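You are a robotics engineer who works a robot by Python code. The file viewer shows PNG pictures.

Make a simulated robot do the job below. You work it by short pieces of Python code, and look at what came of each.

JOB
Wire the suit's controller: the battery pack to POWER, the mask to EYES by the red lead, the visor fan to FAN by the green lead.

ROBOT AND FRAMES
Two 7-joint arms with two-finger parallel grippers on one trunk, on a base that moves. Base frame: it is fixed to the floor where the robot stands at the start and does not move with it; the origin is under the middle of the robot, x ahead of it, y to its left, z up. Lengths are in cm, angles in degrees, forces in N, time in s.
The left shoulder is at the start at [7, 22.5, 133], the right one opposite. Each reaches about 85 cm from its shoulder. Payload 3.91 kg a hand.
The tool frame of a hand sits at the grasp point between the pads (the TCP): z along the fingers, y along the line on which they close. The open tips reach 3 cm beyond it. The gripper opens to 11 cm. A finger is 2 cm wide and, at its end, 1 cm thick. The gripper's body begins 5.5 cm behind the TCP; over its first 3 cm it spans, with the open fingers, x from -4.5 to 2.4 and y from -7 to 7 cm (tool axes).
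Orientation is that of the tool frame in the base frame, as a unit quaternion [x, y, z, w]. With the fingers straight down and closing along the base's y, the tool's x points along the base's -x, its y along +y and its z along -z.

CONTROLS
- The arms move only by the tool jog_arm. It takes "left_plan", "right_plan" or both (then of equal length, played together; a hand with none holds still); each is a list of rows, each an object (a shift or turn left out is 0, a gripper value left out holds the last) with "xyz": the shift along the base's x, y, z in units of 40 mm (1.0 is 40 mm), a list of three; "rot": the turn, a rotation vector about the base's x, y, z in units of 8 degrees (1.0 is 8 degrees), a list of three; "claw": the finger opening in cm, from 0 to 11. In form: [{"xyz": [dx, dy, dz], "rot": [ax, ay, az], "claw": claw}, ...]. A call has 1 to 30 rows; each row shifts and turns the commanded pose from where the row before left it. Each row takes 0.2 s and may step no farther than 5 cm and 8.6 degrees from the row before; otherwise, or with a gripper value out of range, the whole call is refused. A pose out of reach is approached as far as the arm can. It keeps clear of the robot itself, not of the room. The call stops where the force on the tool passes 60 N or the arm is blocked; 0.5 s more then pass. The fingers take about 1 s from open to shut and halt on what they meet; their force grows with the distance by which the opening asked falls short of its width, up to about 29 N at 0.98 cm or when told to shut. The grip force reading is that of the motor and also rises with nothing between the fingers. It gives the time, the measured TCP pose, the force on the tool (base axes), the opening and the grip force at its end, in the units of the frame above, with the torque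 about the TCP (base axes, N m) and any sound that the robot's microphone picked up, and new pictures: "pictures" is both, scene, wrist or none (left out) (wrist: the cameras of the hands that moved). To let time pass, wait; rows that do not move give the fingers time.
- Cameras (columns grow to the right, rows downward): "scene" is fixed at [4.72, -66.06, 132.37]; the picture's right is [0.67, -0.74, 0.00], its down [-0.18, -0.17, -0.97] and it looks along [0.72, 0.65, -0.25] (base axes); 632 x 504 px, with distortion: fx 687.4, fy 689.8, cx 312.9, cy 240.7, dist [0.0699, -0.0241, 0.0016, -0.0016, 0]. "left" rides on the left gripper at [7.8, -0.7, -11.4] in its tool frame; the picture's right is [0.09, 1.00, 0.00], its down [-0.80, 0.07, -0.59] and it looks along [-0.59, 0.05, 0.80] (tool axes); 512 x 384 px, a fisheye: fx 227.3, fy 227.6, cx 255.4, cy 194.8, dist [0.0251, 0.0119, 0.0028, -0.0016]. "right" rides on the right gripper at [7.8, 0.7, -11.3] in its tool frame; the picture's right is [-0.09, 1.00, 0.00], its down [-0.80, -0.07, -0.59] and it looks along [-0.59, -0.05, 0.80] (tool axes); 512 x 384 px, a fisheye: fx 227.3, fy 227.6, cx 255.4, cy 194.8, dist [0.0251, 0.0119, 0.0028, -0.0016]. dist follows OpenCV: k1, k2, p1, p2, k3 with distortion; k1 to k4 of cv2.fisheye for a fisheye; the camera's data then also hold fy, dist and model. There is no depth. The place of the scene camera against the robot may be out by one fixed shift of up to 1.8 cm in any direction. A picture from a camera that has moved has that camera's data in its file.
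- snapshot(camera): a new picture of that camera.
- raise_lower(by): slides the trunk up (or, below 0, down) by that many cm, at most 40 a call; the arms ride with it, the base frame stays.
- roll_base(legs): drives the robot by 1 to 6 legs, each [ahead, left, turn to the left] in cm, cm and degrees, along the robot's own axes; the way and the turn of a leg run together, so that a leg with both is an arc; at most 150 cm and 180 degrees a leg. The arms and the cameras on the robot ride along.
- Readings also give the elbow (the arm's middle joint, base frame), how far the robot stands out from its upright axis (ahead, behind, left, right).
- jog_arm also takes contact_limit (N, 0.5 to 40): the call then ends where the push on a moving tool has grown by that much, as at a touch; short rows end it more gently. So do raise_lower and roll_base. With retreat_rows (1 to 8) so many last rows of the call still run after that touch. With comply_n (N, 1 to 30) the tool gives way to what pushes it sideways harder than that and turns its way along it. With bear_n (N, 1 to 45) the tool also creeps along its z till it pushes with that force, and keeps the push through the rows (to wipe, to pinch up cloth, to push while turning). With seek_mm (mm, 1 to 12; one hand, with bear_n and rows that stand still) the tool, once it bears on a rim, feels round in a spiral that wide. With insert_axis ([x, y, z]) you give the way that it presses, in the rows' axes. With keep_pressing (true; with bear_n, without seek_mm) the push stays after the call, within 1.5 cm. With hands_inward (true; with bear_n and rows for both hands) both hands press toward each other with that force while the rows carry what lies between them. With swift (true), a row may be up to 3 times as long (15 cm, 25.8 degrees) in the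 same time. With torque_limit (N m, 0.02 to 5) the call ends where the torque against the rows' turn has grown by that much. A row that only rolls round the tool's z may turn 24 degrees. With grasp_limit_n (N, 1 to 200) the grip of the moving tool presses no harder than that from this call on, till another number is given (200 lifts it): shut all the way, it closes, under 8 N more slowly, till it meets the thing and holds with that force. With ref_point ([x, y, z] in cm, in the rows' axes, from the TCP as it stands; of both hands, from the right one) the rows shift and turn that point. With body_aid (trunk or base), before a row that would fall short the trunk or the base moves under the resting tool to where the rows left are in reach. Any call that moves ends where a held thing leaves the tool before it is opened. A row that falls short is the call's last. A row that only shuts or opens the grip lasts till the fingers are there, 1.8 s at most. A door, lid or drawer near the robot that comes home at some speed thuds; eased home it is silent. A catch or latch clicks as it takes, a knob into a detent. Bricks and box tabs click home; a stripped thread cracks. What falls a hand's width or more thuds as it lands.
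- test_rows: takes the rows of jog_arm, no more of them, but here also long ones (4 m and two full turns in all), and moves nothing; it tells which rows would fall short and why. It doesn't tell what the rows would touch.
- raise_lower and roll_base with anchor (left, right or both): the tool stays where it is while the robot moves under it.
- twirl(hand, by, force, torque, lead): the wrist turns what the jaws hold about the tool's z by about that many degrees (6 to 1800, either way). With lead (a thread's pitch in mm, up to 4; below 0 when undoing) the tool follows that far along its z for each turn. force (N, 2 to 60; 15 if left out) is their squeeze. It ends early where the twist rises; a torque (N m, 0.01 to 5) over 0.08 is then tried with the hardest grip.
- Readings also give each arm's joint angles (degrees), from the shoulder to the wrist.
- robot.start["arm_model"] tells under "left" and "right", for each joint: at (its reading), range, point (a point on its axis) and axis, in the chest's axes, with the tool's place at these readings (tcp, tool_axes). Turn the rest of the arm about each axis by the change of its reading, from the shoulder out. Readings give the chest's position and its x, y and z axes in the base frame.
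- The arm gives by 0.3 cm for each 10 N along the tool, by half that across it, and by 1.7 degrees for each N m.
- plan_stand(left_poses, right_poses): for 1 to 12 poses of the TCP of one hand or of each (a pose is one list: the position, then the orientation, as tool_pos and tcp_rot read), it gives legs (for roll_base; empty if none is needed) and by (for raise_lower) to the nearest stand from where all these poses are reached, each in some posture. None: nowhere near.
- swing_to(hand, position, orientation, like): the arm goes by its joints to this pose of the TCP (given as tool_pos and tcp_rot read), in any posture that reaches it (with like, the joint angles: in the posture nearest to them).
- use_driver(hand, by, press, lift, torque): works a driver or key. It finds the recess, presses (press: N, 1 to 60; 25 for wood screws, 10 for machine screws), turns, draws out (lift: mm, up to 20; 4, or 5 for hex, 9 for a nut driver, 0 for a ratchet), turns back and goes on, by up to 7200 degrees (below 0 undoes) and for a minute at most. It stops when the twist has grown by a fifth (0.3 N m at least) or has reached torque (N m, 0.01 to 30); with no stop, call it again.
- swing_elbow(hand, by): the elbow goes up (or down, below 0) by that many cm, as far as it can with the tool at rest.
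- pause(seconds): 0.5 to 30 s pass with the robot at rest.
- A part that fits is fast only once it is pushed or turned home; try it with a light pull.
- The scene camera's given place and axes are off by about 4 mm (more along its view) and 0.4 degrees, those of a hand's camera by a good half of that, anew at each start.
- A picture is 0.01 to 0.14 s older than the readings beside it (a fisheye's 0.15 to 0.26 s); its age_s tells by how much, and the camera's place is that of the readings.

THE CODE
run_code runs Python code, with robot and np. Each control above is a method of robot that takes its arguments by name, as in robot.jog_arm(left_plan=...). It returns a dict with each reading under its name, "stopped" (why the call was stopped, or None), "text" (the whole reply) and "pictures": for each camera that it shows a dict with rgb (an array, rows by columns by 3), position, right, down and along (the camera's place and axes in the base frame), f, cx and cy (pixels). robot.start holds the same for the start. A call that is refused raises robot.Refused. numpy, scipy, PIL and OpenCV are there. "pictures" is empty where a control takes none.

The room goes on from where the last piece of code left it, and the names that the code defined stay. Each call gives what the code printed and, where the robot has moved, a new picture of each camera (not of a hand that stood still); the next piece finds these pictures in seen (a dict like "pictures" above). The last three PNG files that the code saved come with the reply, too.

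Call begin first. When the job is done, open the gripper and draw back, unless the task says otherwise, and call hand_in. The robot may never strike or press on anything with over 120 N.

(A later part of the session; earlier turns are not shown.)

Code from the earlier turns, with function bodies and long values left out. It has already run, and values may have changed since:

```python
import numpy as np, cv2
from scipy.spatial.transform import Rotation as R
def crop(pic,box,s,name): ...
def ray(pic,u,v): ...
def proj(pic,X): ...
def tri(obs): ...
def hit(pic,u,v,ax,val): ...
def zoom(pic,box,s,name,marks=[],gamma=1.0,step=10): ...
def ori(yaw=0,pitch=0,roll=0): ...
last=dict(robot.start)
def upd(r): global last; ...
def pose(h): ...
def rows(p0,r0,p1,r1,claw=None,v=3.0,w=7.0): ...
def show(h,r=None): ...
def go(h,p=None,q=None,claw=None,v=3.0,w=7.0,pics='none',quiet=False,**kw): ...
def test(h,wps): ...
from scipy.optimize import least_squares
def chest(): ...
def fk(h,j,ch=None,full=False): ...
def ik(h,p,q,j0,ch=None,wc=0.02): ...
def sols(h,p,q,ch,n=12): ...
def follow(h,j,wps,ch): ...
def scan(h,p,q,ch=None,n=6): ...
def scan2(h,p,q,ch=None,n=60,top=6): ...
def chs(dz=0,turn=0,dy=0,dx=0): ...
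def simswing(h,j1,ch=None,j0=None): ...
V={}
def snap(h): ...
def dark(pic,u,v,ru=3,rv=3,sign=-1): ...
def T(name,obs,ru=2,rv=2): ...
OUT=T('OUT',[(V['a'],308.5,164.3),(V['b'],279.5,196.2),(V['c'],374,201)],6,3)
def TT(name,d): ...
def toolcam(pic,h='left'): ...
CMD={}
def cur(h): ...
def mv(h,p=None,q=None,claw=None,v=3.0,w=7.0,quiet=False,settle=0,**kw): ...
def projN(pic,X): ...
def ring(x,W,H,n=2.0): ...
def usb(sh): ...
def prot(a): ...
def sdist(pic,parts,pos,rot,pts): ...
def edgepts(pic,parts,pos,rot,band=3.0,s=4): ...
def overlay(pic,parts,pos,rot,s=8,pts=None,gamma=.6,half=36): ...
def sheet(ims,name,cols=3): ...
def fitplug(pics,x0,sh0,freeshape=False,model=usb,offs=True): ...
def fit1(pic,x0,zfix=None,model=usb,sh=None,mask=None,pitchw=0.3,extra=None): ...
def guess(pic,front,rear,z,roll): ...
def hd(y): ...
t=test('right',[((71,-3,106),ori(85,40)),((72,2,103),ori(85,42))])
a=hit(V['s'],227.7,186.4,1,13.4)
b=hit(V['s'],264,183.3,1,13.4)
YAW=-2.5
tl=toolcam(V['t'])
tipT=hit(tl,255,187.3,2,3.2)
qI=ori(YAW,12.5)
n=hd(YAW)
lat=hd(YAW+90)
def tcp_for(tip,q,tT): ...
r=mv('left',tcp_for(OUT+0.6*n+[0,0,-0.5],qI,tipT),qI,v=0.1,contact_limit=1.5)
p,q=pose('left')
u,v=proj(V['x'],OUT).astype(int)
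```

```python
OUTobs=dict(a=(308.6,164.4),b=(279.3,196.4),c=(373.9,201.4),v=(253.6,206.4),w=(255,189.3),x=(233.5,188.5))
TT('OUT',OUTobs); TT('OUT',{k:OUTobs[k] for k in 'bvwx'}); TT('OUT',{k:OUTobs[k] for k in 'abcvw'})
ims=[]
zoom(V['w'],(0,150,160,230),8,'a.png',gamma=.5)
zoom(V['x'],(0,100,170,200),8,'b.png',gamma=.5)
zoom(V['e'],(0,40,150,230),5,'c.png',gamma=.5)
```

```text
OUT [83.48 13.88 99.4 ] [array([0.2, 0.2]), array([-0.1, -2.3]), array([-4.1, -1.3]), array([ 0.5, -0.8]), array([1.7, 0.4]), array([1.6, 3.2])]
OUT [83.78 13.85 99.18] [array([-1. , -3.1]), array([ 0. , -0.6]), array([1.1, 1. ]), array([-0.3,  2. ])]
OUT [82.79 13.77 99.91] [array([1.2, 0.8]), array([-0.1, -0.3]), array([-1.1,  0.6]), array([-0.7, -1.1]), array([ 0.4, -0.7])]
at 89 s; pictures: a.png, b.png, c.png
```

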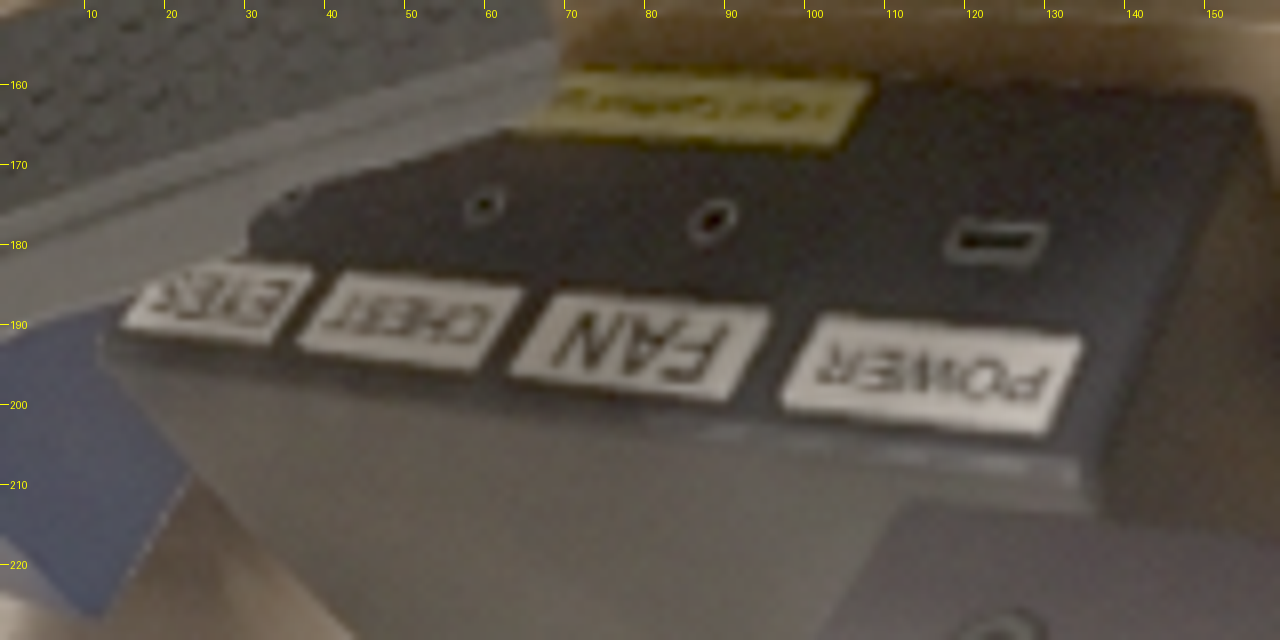

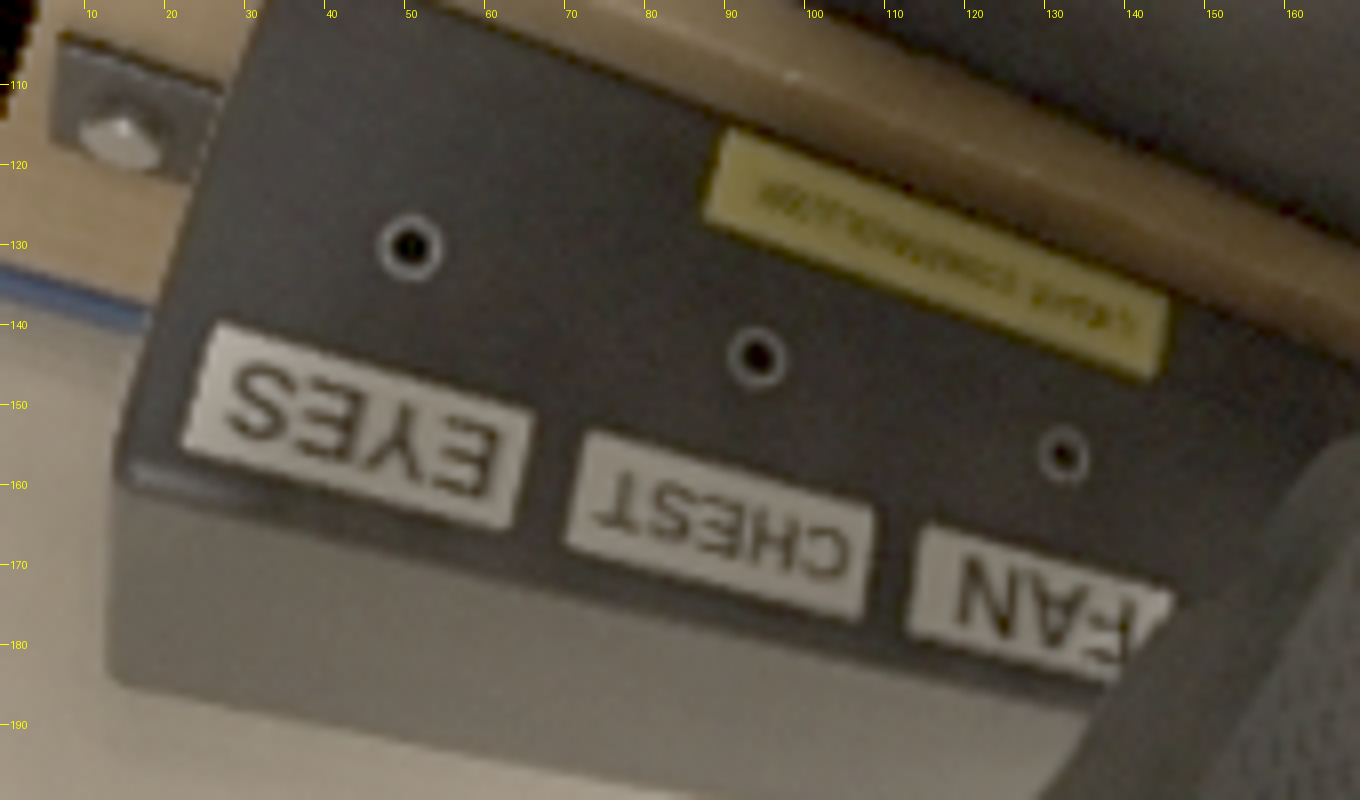

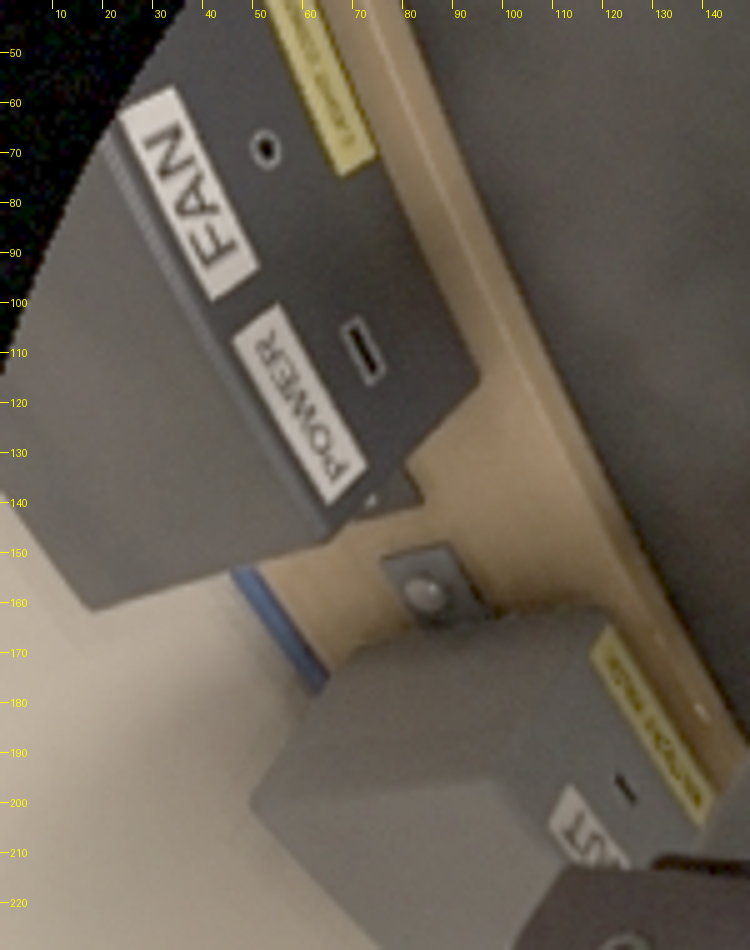

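```python
HAND={k:'left' for k in V}; HAND.update(s='right',u='right',x='right')
def templ_find(pic,X,kind,rad=6):
    u0,v0=proj(pic,X); 
    if not(12<u0<500 and 12<v0<370): return None
    J=np.c_[(proj(pic,X+0.1*lat)-[u0,v0])/0.1,(proj(pic,X+[0,0,0.1])-[u0,v0])/0.1]; Ji=np.linalg.inv(J)
    g=np.asarray(pic['rgb']).astype(np.float32).mean(2); s=4
    ext={'round':(0.55,0.55),'pow':(0.8,0.5),'out':(0.7,0.4)}[kind]
    hw=int(np.ceil(np.abs(J[0])@ext)); hh=int(np.ceil(np.abs(J[1])@ext))
    yy,xx=np.mgrid[-hh*s:hh*s+1,-hw*s:hw*s+1]/s; a=Ji[0,0]*xx+Ji[0,1]*yy; b=Ji[1,0]*xx+Ji[1,1]*yy
    if kind=='round': r=np.hypot(a,b); t=np.where(r<0.19,-1,np.where(r<0.33,1,0))
    else:
        t=np.where((abs(a)<0.44)&(abs(b)<0.14),-1,np.where((abs(a)<0.55)&(abs(b)<0.26)&(kind=='pow'),1,0))
    t=cv2.GaussianBlur(t.astype(np.float32),(0,0),2)
    W,H=hw+rad,hh+rad; yy,xx=np.mgrid[-H*s:H*s+1,-W*s:W*s+1]/s
    sub=cv2.remap(g,(xx+u0).astype(np.float32),(yy+v0).astype(np.float32),cv2.INTER_CUBIC)
    c=cv2.matchTemplate(sub,t,cv2.TM_CCOEFF_NORMED); _,mx,_,loc=cv2.minMaxLoc(c)
    return u0+loc[0]/s-rad,v0+loc[1]/s-rad,mx
PT=dict(OUT=np.array([83.3,13.85,99.6]),POW=np.array([82.8,2.6,99.6]),FAN=np.array([82.6,-1.0,99.6]),CH=np.array([82.4,-4.7,99.6]),EYE=np.array([82.3,-8.3,99.6]))
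KIND=dict(OUT='out',POW='pow',FAN='round',CH='round',EYE='round',MASK='round',VF='round')
OBS=[]
for k in V:
    for nme,X in PT.items():
        f=templ_find(V[k],X,KIND[nme],8)
        if f and f[2]>0.78: OBS.append((k,nme,f[0],f[1])); print(k,nme,np.round(f,2),np.round(np.array(f[:2])-proj(V[k],X),1))
```

```text
a OUT [308.55 164.49   0.96] [-0.5 -0.8]
b OUT [279.39 196.5    0.97] [0.2 1.2]
b FAN [128.64 183.15   0.87] [-1.5  1. ]
b CH [ 97.58 180.17   0.89] [-2.   0.8]
b EYE [ 70.75 178.     0.87] [-3.2  0.5]
c OUT [374.36 201.17   0.86] [3.8 0. ]
c POW [273.59 191.52   0.79] [5.2 0.2]
c FAN [232.44 187.54   0.87] [2.2 0. ]
c CH [192.27 184.08   0.86] [1.2 0.2]
d CH [163.91 172.98   0.84] [-0.5 -0.5]
e OUT [124.77 197.59   0.93] [1.2 1.5]
e FAN [52.8  69.45  0.9 ] [-1.8  3.5]
f FAN [35.05 66.82  0.91] [-5.8 -2.5]
g OUT [ 92.3  224.73   0.96] [-2.2 -1. ]
h POW [ 39.26 145.51   0.81] [-3.8  2. ]
i POW [ 42.89 144.55   0.81] [-2.2  2. ]
j POW [ 63.53 124.74   0.81] [-2.2  0.5]
j FAN [42.37 75.22  0.88] [-4.  -2.8]
k POW [ 56.66 125.98   0.84] [-3.8  0.5]
k FAN [39.55 70.02  0.92] [-5.2 -4. ]
l POW [ 46.97 128.69   0.85] [-2.  1.]
l FAN [29.24 73.14  0.9 ] [-3.5 -3.2]
m POW [ 60.06 120.91   0.82] [-3.5 -2. ]
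m FAN [44.7  68.81  0.91] [-4.5 -5.8]
n POW [ 60.41 121.34   0.82] [-3.2 -1.7]
n FAN [44.87 69.39  0.92] [-4.5 -5.5]
o OUT [ 77.63 241.98   0.97] [-3.8 -0.5]
o POW [ 10.58 147.71   0.85] [-3.   0.2]
p OUT [ 77.75 242.33   0.97] [-3.5 -0.5]
p POW [ 10.46 148.18   0.85] [-2.8  0.5]
q OUT [ 94.4  212.76   0.96] [-2.2 -1. ]
q POW [ 43.17 122.17   0.8 ] [-1.5 -0.2]
q FAN [25.45 80.96  0.92] [-3.  -3.2]
r FAN [113.93 209.99   0.81] [-2.2  0. ]
r CH [ 86.99 205.84   0.86] [-2.2  0. ]
r EYE [ 63.05 202.07   0.81] [-3.5 -0.5]
s POW [124.91 155.88   0.79] [-1.5 -6. ]
s FAN [ 93.74 137.89   0.81] [-4. -8.]
u OUT [184.33 205.62   0.91] [-1.2 -3.2]
u CH [ 90.21 102.18   0.82] [-1.5 -7.5]
v FAN [ 97.95 192.83   0.84] [-2.  -0.2]
w FAN [ 88.7  177.17   0.84] [-3.  -0.5]
x FAN [132.4  156.41   0.81] [-3.  -6.5]
x CH [ 94.16 144.35   0.89] [-3.2 -7. ]
x EYE [ 50.78 130.97   0.81] [-4.5 -8. ]
at 89 s; pictures: none, as the robot has not moved
```

```python
def corr(pic,c,n=np.zeros(6)):
    B=np.array([pic['right'],pic['down'],pic['along']]).T
    U,_,Vt=np.linalg.svd(B); B=U@Vt
    B2=R.from_rotvec(np.radians(n[3:])).as_matrix()@B@R.from_rotvec(np.radians(c[3:6])).as_matrix()
    piv=pic['position']+13.7*B[:,2]
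    pos=piv+R.from_rotvec(np.radians(n[3:])).apply(pic['position']+B@c[:3]-piv)+n[:3]
    return {**pic,'position':pos,'right':B2[:,0],'down':B2[:,1],'along':B2[:,2]}
def BA(OBS,PT,extra=None,sp=0.08,sr=0.2,sc=(0.25,0.3)):
    ks=sorted({o[0] for o in OBS}); ns=sorted({o[1] for o in OBS})
    x0=np.r_[np.zeros(12),np.concatenate([PT[n] for n in ns]),np.zeros(6*len(ks))]
    def un(x): return dict(left=x[:6],right=x[6:12]),dict(zip(ns,x[12:12+3*len(ns)].reshape(-1,3))),dict(zip(ks,x[12+3*len(ns):].reshape(-1,6)))
    def f(x):
        C,Pt,N=un(x); pics={k:corr(V[k],C[HAND[k]],N[k]) for k in ks}
        r=[(projN(pics[k],Pt[n][None])[0]-[u,v])/0.25 for k,n,u,v in OBS]
        r+=[C[h]/np.r_[[sc[0]]*3,[sc[1]]*3] for h in C]+[N[k]/np.r_[[sp]*3,[sr]*3] for k in ks]
        if extra: r.append(extra(C,Pt))
        return np.concatenate(r)
    s=least_squares(f,x0,loss='soft_l1',max_nfev=25); C,Pt,N=un(s.x)
    print(C); print(Pt); print('px rms',np.sqrt(np.mean(s.fun[:2*len(OBS)]**2))*.25,'view noise',np.std(list(N.values()),0))
    return C,Pt,N
C,Pt,N=BA(OBS,PT)
for k in 'abcvwsux': print(k,N[k])
d=Pt['OUT']-Pt['EYE']; print(np.degrees(np.arctan2(d[0],d[1])))
d=Pt['POW']-Pt['EYE']; print(np.degrees(np.arctan2(d[0],d[1])))
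```

```text
{'left': array([-0.02,  0.06,  0.47,  0.05, -0.22, -0.02]), 'right': array([ 0.03,  0.52,  0.44, -0.03,  0.06, -0.07])}
{'CH': array([82.3 , -4.65, 99.72]), 'EYE': array([82.08, -8.28, 99.77]), 'FAN': array([82.55, -0.99, 99.69]), 'OUT': array([83.21, 13.64, 99.71]), 'POW': array([82.75,  2.8 , 99.68])}
px rms 0.06524563116833465 view noise [0.03 0.07 0.03 0.05 0.04 0.26]
a [-0.01  0.09  0.01  0.07 -0.01  0.08]
b [ 0.   -0.06 -0.1  -0.04  0.05 -0.01]
c [ 0.04 -0.14 -0.01  0.06 -0.01 -0.18]
v [-0.01 -0.03  0.02 -0.03 -0.   -0.03]
w [-0.    0.01 -0.01  0.02  0.    0.  ]
s [-0.01  0.04  0.01  0.04 -0.01  0.  ]
u [ 0.04 -0.05 -0.01 -0.15 -0.    0.  ]
x [-0.    0.04  0.03  0.05 -0.03  0.03]
2.9580391352173137
3.467018805393727
at 89 s; pictures: none, as the robot has not moved
```

```python
PT.update(Pt); YAW=-3.0; n=hd(YAW); lat=hd(YAW+90)
def cs(h): return corr(snap(h),C[h])
def cv(k): return corr(V[k],C[HAND[k]],N.get(k,np.zeros(6)))
xA,SH,ims=fitplug([cv(k) for k in 'adefh'],np.r_[69.85,9.7,96.4,80.5,0,45],np.array([2.65,1.21,0.74,2.1,0.62,0.8,1.1,0.79,0.6]),True,offs=False); sheet(ims,'a.png')
# nominal tool-frame cameras, averaged
TC={}
def addtc(h,pic):
    TC.setdefault(h,[]).append(toolcam(pic,h))
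upd(robot.pause(seconds=0.5)); show('left'); show('right')
w=cs('left'); tl=toolcam(w); print(tl['position'])
for z in (3.0,3.2,3.4): 
    t_=hit(tl,255,187.7,2,z); p,q=pose('left'); print(t_,p+q.apply(t_))
a=hit(cv('s'),227.7,186.4,1,13.45); b=hit(cv('s'),264,183.3,1,13.45); qq=ori(0,12); print(a,b,qq.inv().apply(a-[74,13.4,103]),qq.inv().apply(b-[74,13.4,103]))
```

```text
pose [69.95  9.53 96.61 79.19 -0.65 45.11] shape [2.54 1.2  0.75 2.08 0.61 0.82 1.14 0.75 0.56] offs [ 0.   -1.16 -0.    0.02 -0.   -0.    0.89  0.   -0.96  0.  ] med 0.17887551900973087
left t 89.5 pos [ 80.1   13.56 102.25] yaw/pitch/roll [-2.34 12.75 -0.31] F [-0.1, -0.3, 0.4] T [-0.02, -0.01, 0.02] w 1.08 gf 25.3 J [38.7, -5.1, -8.1, 56.3, 1.6, -82.3, 5.5] stop None
right t 89.5 pos [ 71.77   2.05 103.62] yaw/pitch/roll [58.34 39.98 -0.37] F [0.4, -0.6, -0.1] T [0.02, -0.02, 0.03] w 11.0 gf 0.1 J [71.1, 26.8, -95.3, 79.1, -33.0, -6.5, 75.2] stop None
[  7.46  -0.53 -11.01]
[-2.19  0.22  3.  ] [82.9  13.65 99.81]
[-2.32  0.23  3.2 ] [83.08 13.65 99.64]
[-2.46  0.24  3.4 ] [83.26 13.65 99.48]
[ 76.81  13.45 100.4 ] [ 72.63  13.45 100.43] [-2.21  0.05  3.13] [1.88 0.05 2.23]
at 90 s; pictures: scene, a.png
```

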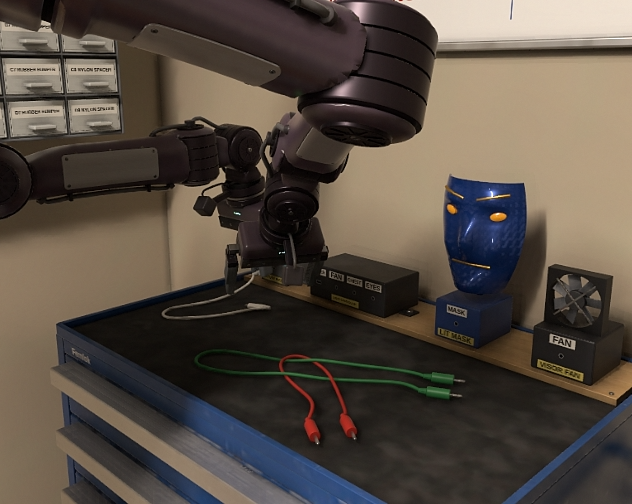

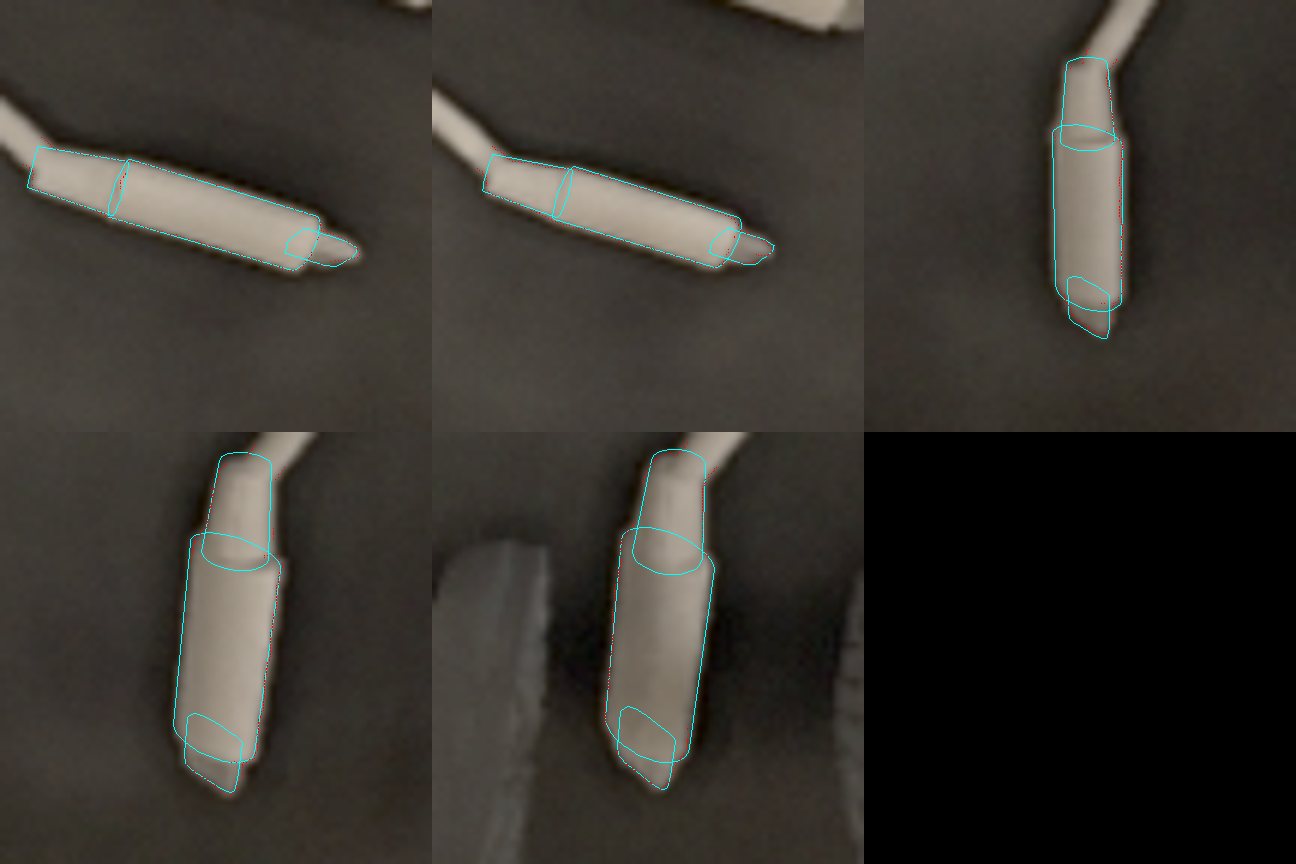

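```python
tipT=np.array([-2.2,0.2,3.13])
def tip(h='left'):
    p,q=pose(h); return p+q.apply(tipT)
p,q=cur('left'); q2=R.from_euler('z',-0.5,degrees=True)*q
t0=p+q.apply(tipT); print(t0)
mv('left',tcp_for(t0,q2,tipT),q2)
r=mv('left',tcp_for(t0+1.0*n,q2,tipT),q2,v=0.06,contact_limit=4); print(tip(),tip()-PT['OUT'])
def looks(X,h='left',o='right'):
    w=cs(h); zoom(w,(220,135,295,215),12,'a.png',gamma=.55,step=5)
    if o:
        x=cs(o); u,v=proj(x,X).astype(int); zoom(x,(u-40,v-25,u+40,v+25),14,'b.png',gamma=.5,step=5)
looks(PT['OUT'])
```

```text
[83.   13.63 99.6 ]
left t 90.1 pos [ 80.15  13.72 102.11] yaw/pitch/roll [-2.92 12.64 -0.37] F [-0.4, 0.2, -0.1] T [-0.04, 0.04, 0.02] w 1.08 gf 25.5 J [39.0, -5.2, -7.8, 55.9, 1.2, -82.2, 5.2] stop None
left t 93.5 pos [ 80.6   13.75 102.1 ] yaw/pitch/roll [-2.92 12.53 -0.37] F [-1.8, 0.4, -0.2] T [0.04, 0.06, 0.03] w 1.08 gf 25.2 J [40.3, -5.3, -7.6, 53.8, 1.2, -81.5, 5.2] stop stopped in row 15 (left hand): the force on the tool changed by as much as was asked; the commanded pose now lies on the row's line, as far along as the tool got
   >> stopped in row 15 (left hand): the force on the tool changed by as much as was asked; the commanded pose now lies on the row's line, as far along as the tool got
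[83.43 13.79 99.52] [ 0.22  0.15 -0.19]
at 94 s; pictures: scene, left, a.png, b.png
```

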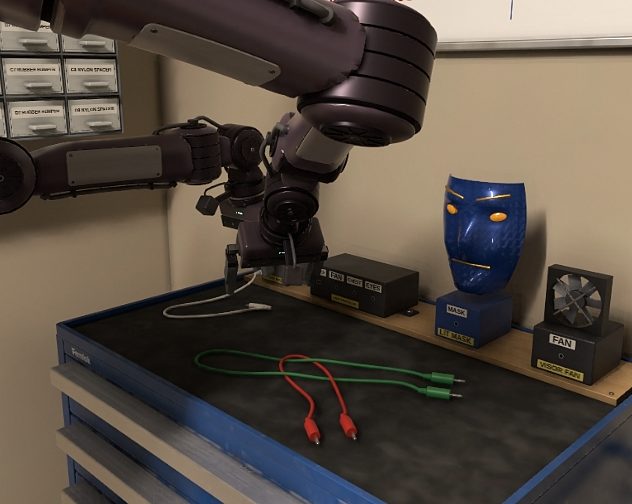

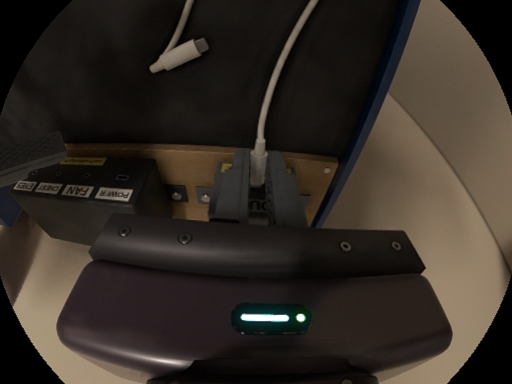

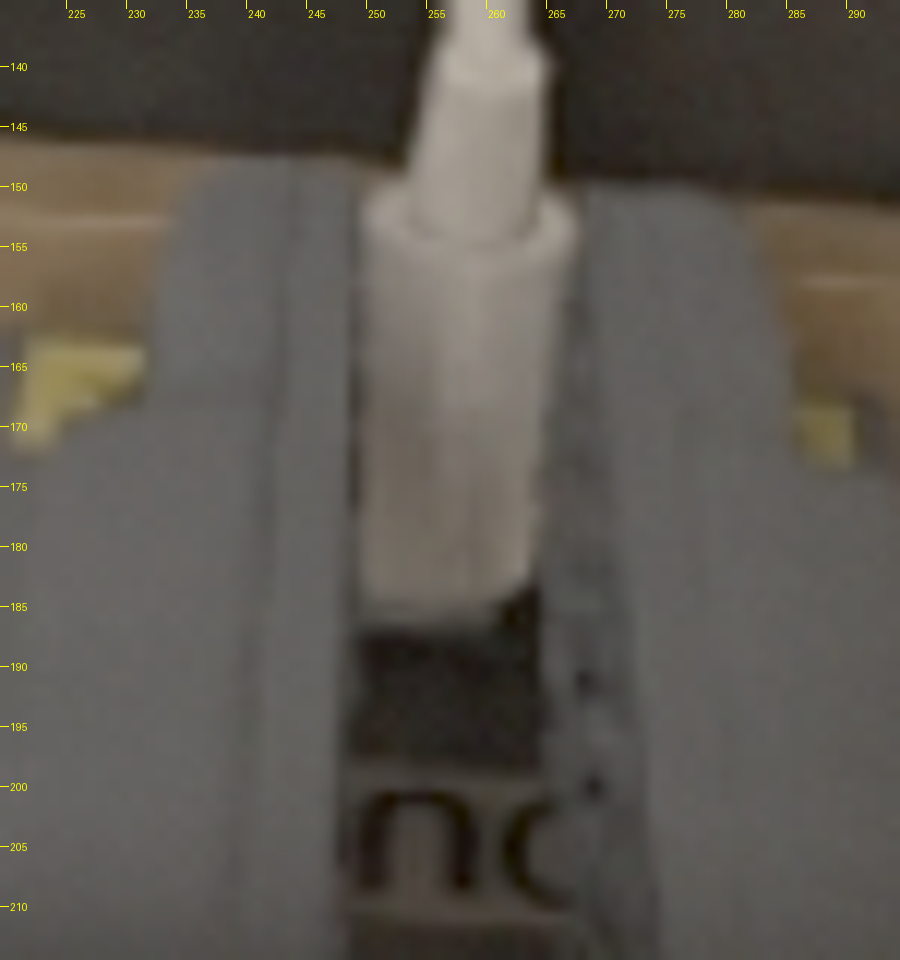

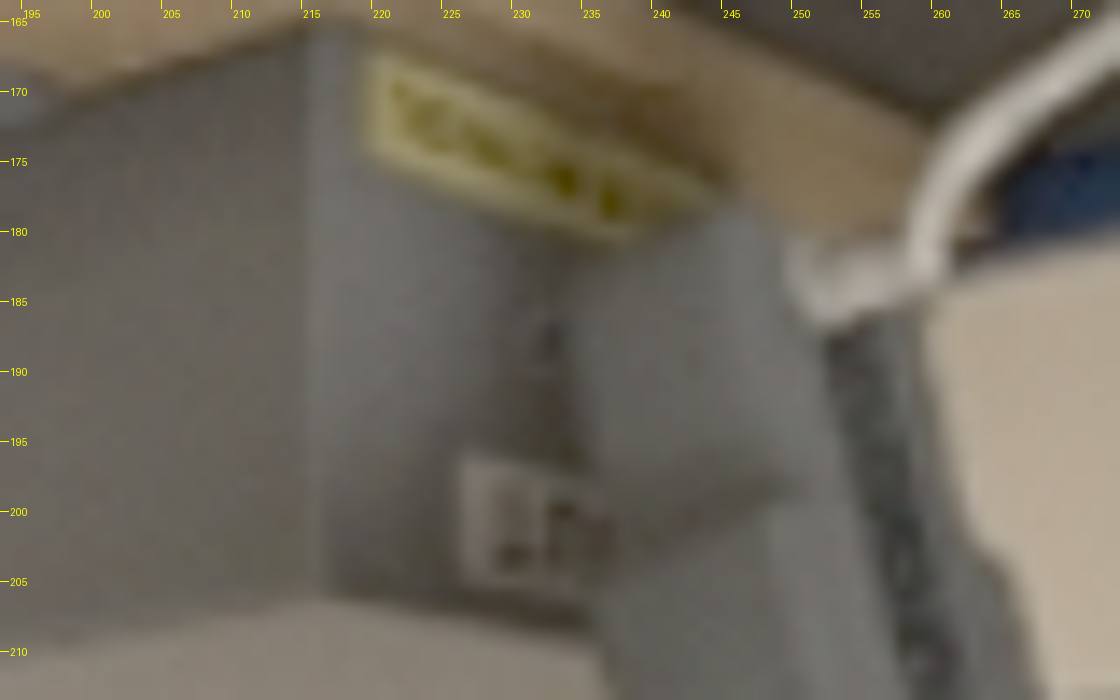

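```python
def stepin(h,d,N_=1,fmax=18,dirv=None):
    dirv=n if dirv is None else dirv
    for i in range(N_):
        r=upd(robot.jog_arm(**{h+'_plan':[{'xyz':list(map(float,dirv*d/4))},{'xyz':[0,0,0]},{'xyz':[0,0,0]},{'xyz':[0,0,0]}]},pictures='none'))
        F=np.array(last[h+'_force']); print('tip',tip(h),'F',F,'T',last[h+'_wrist_torque'],'w',last[h+'_grip_width'],r['stopped'],[l for l in r['text'].split('\n') if 'sound' in l.lower() or 'click' in l.lower()])
        if abs(F@dirv)>fmax or r['stopped']: break
    CMD[h]=None
stepin('left',0.1,7,fmax=12)
looks(PT['OUT'])
```

```text
tip [83.43 13.8  99.52] F [-3.8  0.9 -0.6] T [0.03, 0.16, 0.05] w 1.08 None []
tip [83.43 13.8  99.52] F [-4.2  0.4  0. ] T [0.03, 0.13, 0.0] w 1.08 None []
tip [83.47 13.79 99.52] F [-6.8  0.9 -0.7] T [0.01, 0.18, -0.01] w 1.08 None []
tip [83.52 13.72 99.57] F [-6.3  0.3  0.3] T [0.04, 0.13, 0.0] w 1.08 None []
tip [83.68 13.77 99.53] F [-7.9  1.8 -0.7] T [0.04, 0.2, 0.05] w 1.08 None []
tip [83.7  13.77 99.54] F [-8.   2.5  0. ] T [0.08, 0.23, 0.03] w 1.08 None []
tip [83.79 13.72 99.54] F [-10.9   3.4   0.6] T [0.07, 0.24, 0.01] w 1.08 None []
at 100 s; pictures: scene, a.png, b.png
```

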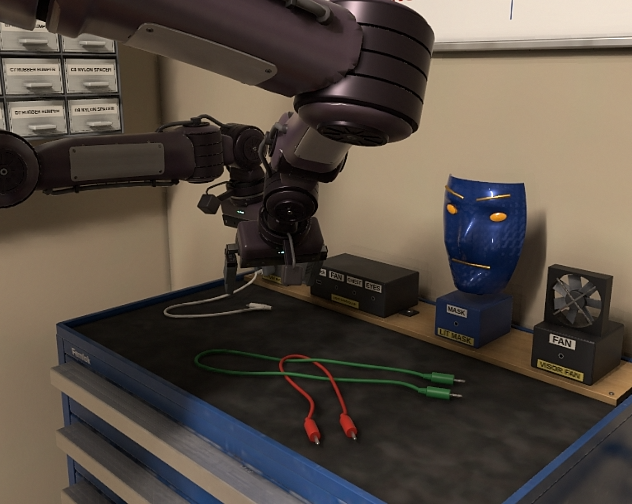

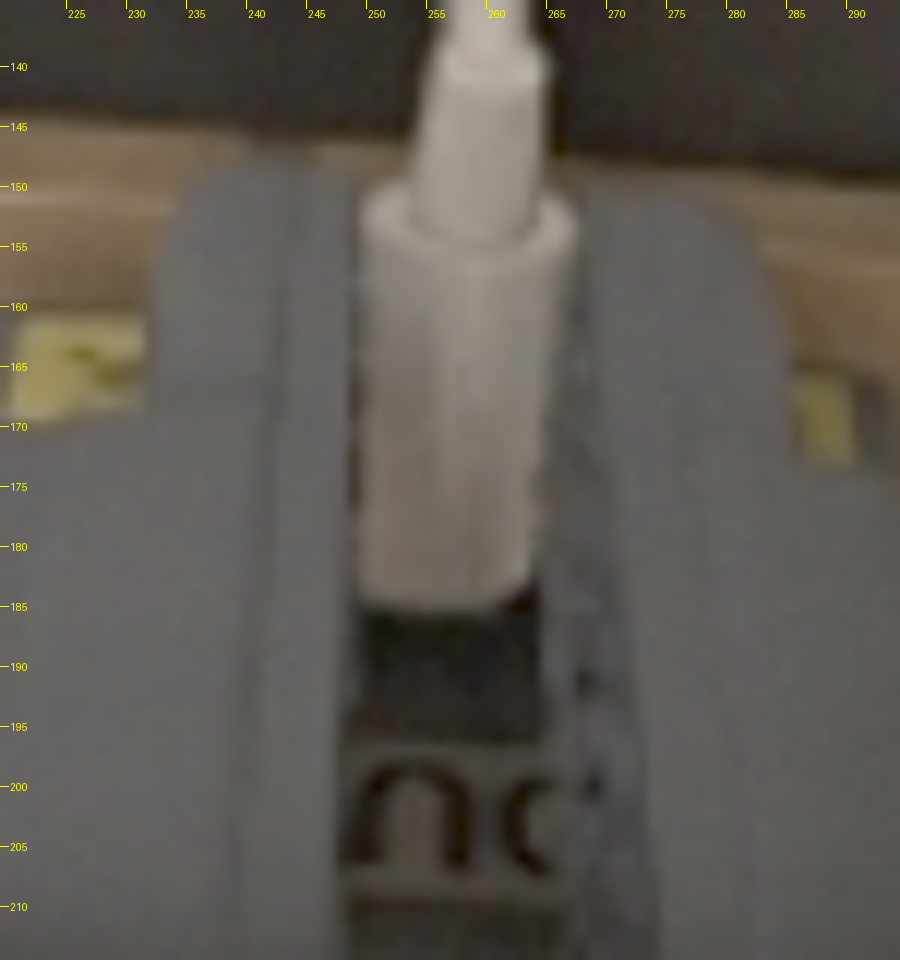

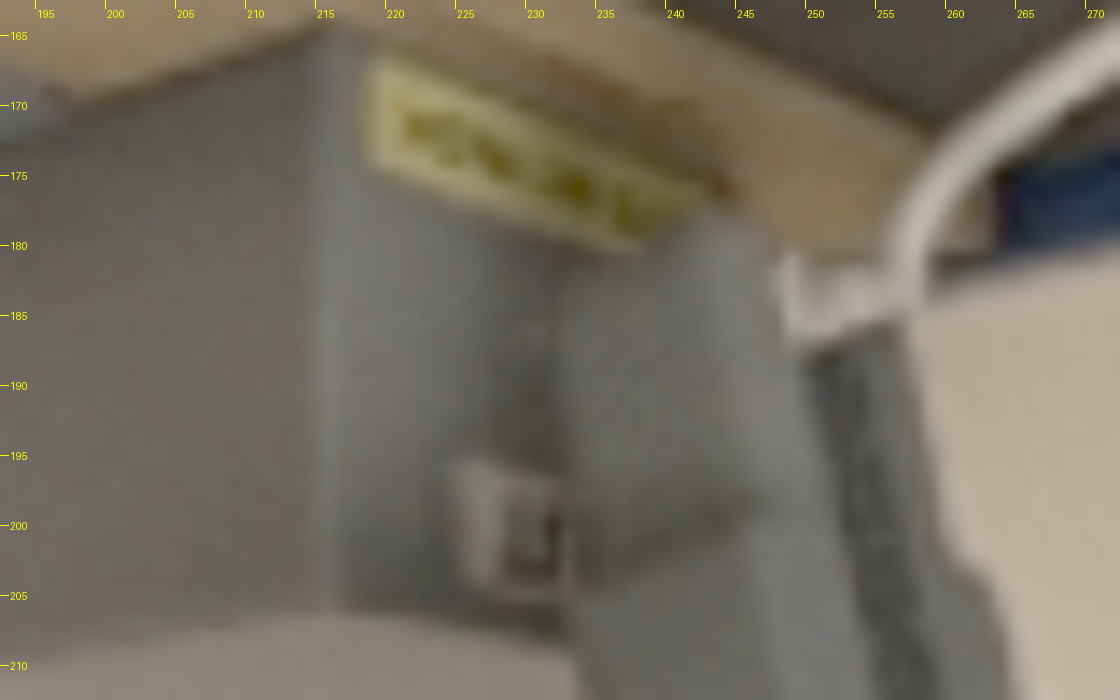

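```python
stepin('left',0.05,1,dirv=lat)
stepin('left',0.1,7,fmax=19)
looks(PT['OUT'])
```

```text
tip [83.8  13.72 99.54] F [-10.7   1.9   1. ] T [0.03, 0.25, -0.01] w 1.08 None []
tip [83.98 13.79 99.54] F [-9.3  2.2  0. ] T [0.03, 0.21, 0.02] w 1.08 None []
tip [84.03 13.79 99.54] F [-7.9  0.9 -0.9] T [0.04, 0.19, 0.01] w 1.08 None []
tip [84.13 13.87 99.61] F [-8.9  0.9  1.5] T [0.0, 0.28, 0.01] w 1.08 None []
tip [84.13 13.87 99.6 ] F [-11.9   2.1   1.5] T [0.06, 0.33, 0.04] w 1.08 None []
tip [84.14 13.88 99.6 ] F [-15.8   2.7   0.8] T [0.08, 0.37, 0.03] w 1.08 None []
tip [84.14 13.88 99.6 ] F [-18.2   1.6   3.4] T [0.07, 0.39, 0.04] w 1.08 None []
tip [84.14 13.87 99.59] F [-21.1   2.6   4. ] T [0.03, 0.5, 0.03] w 1.08 None []
at 107 s; pictures: scene, left, a.png, b.png
```

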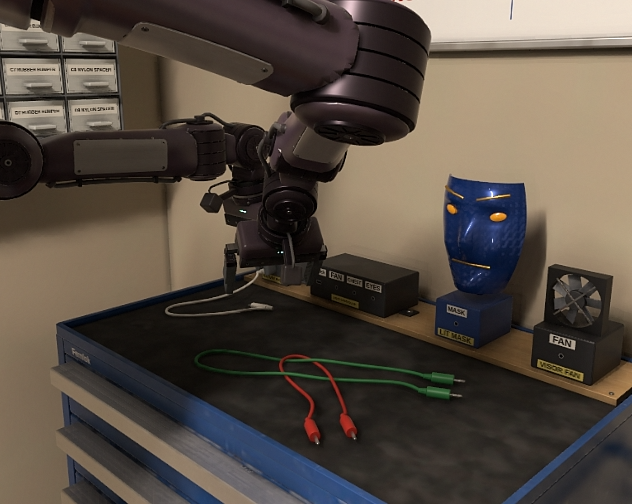

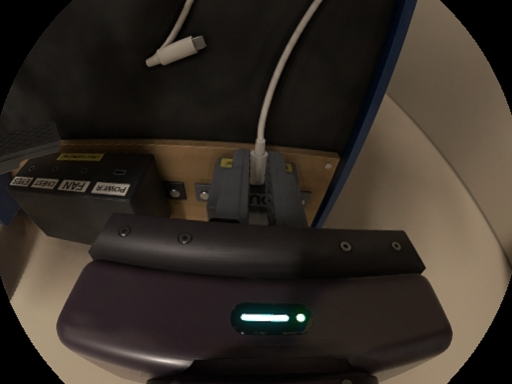

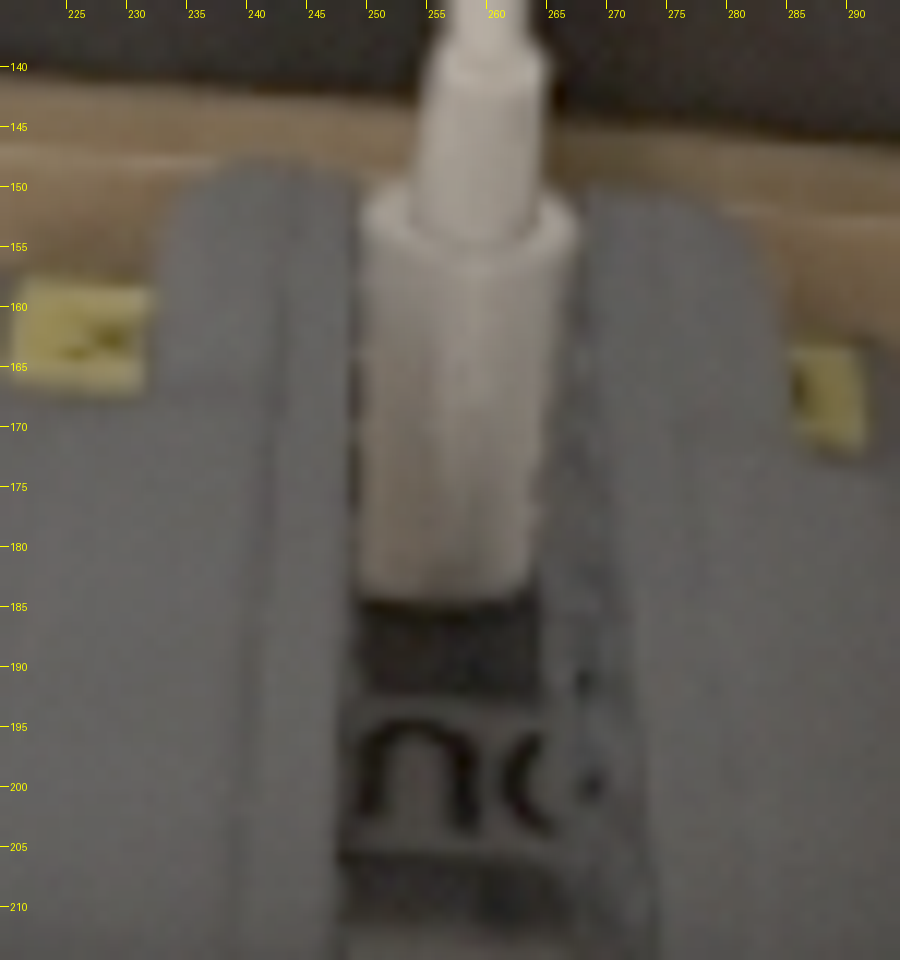

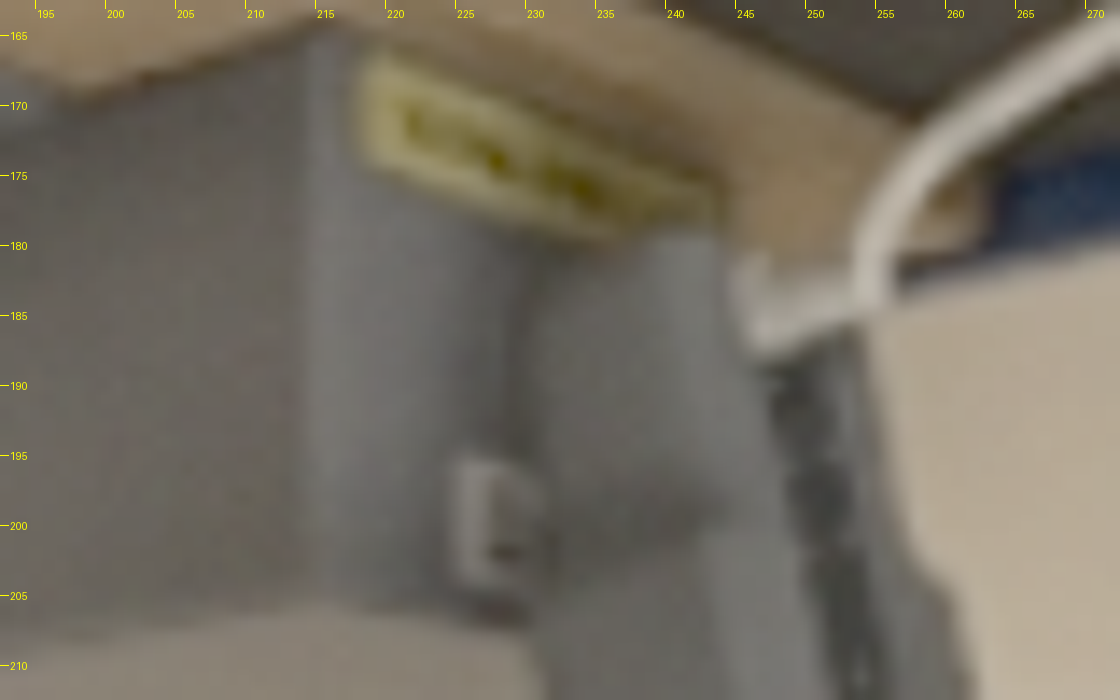

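```python
def meanF(h,s=0.6):
    upd(robot.pause(seconds=s)); return np.array(last[h+'_force'])
def nudge(h,d):
    return upd(robot.jog_arm(**{h+'_plan':[{'xyz':list(map(float,np.array(d)/4))},{'xyz':[0,0,0]},{'xyz':[0,0,0]},{'xyz':[0,0,0]}]},pictures='none'))
def toforce(h,Ft,k=0.02,it=8,tol=0.7,mx=0.2):
    for i in range(it):
        F=meanF(h,0.5); print('   tip',tip(h),'F',F); e=F-np.array(Ft)
        if np.linalg.norm(e)<tol: break
        d=e*k; d*=min(1,mx/np.linalg.norm(d)); nudge(h,d)
    CMD[h]=None
toforce('left',[0,0,0],tol=1.2); toforce('left',2.5*n,it=4); toforce('left',-12*n,it=5,tol=2); toforce('left',[0,0,0],tol=1.2)
```

```text
tip [84.15 13.87 99.59] F [-21.    2.5   5. ]
   tip [84.15 13.87 99.6 ] F [-16.7   3.1   1.2]
   tip [84.16 13.87 99.6 ] F [-14.3   1.6   1.1]
   tip [84.15 13.87 99.6 ] F [-7.8  0.3 -0.3]
   tip [84.15 13.86 99.6 ] F [-2.7  1.6 -1. ]
   tip [84.14 13.86 99.6 ] F [-1.6  0.1 -2.3]
   tip [84.14 13.86 99.6 ] F [-0.9  1.5 -3. ]
   tip [84.14 13.86 99.61] F [-1.   1.  -1.4]
   tip [84.14 13.87 99.61] F [ 0.9 -1.3  3.2]
   tip [84.14 13.87 99.61] F [0.9 0.1 2.2]
   tip [84.13 13.87 99.6 ] F [ 1.3 -0.6  1.3]
   tip [84.13 13.86 99.6 ] F [ 1.3  2.3 -0.1]
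   tip [84.14 13.86 99.61] F [ 3.8  1.1 -0.1]
   tip [84.13 13.86 99.61] F [-1.2  1.  -1.9]
   tip [84.14 13.88 99.6 ] F [-9.9  1.   1.6]
   tip [84.13 13.88 99.6 ] F [-10.4   1.2   1.9]
   tip [84.14 13.87 99.61] F [-8.6  0.   0.7]
   tip [84.14 13.87 99.6 ] F [-10.    1.7   0.3]
   tip [84.14 13.87 99.6 ] F [-5.9  0.5 -0.8]
   tip [84.15 13.87 99.61] F [-2.9 -0.7 -3.2]
   tip [84.14 13.87 99.6 ] F [-2.6 -0.1 -2.4]
   tip [84.14 13.87 99.61] F [-2.8 -1.7 -1.6]
   tip [84.15 13.87 99.62] F [ 0.6 -1.  -0.6]
   tip [84.14 13.87 99.61] F [ 0.5 -0.7  2.5]
   tip [84.14 13.86 99.62] F [-1.7  0.3 -2.2]
at 142 s; pictures: scene
```

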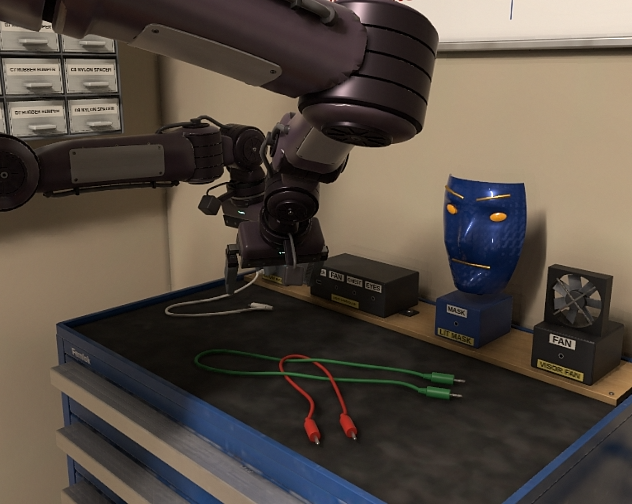

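```python
mv('left',claw=2.6,settle=4)
p,q=cur('left'); mv('left',p+[-0.8,0,4],q,v=1)
mv('right',(72,1,104),ori(72,40),v=1,w=5,settle=2)
x=cs('right'); u,v=proj(x,PT['OUT']).astype(int); zoom(x,(u-30,v-25,u+50,v+25),14,'b.png',gamma=.5,step=5)
mv('left',claw=8,settle=4)
w=cs('left'); V['y']=snap('left'); HAND['y']='left'
zoom(w,(130,10,310,190),6,'a.png',gamma=.6)
```

```text
left t 144.0 pos [ 81.09  13.85 102.17] yaw/pitch/roll [-2.8  12.76 -0.26] F [0.5, 0.2, -0.3] T [0.0, 0.01, -0.02] w 2.56 gf 0.1 J [41.2, -5.3, -7.5, 52.3, 1.1, -80.8, 5.1] stop None
left t 145.4 pos [ 80.2   13.83 106.11] yaw/pitch/roll [-2.8  12.76 -0.26] F [0.3, -0.6, -0.7] T [0.01, 0.01, 0.0] w 2.56 gf 0.0 J [39.8, -5.0, -7.7, 61.0, 1.2, -88.0, 5.1] stop None
right t 146.5 pos [ 71.77   0.94 104.28] yaw/pitch/roll [72.54 39.95 -0.15] F [-1.1, 0.4, -0.1] T [0.02, -0.02, 0.01] w 11.0 gf 0.1 J [74.2, 26.3, -97.1, 73.6, -36.4, 8.0, 63.6] stop None
left t 148.3 pos [ 80.22  13.78 106.09] yaw/pitch/roll [-2.9  12.63 -0.14] F [0.0, -0.7, 1.1] T [-0.01, 0.02, 0.0] w 8.03 gf 0.0 J [40.0, -5.0, -7.7, 60.8, 1.2, -88.1, 5.1] stop None
at 148 s; pictures: scene, right, left, b.png, a.png
```

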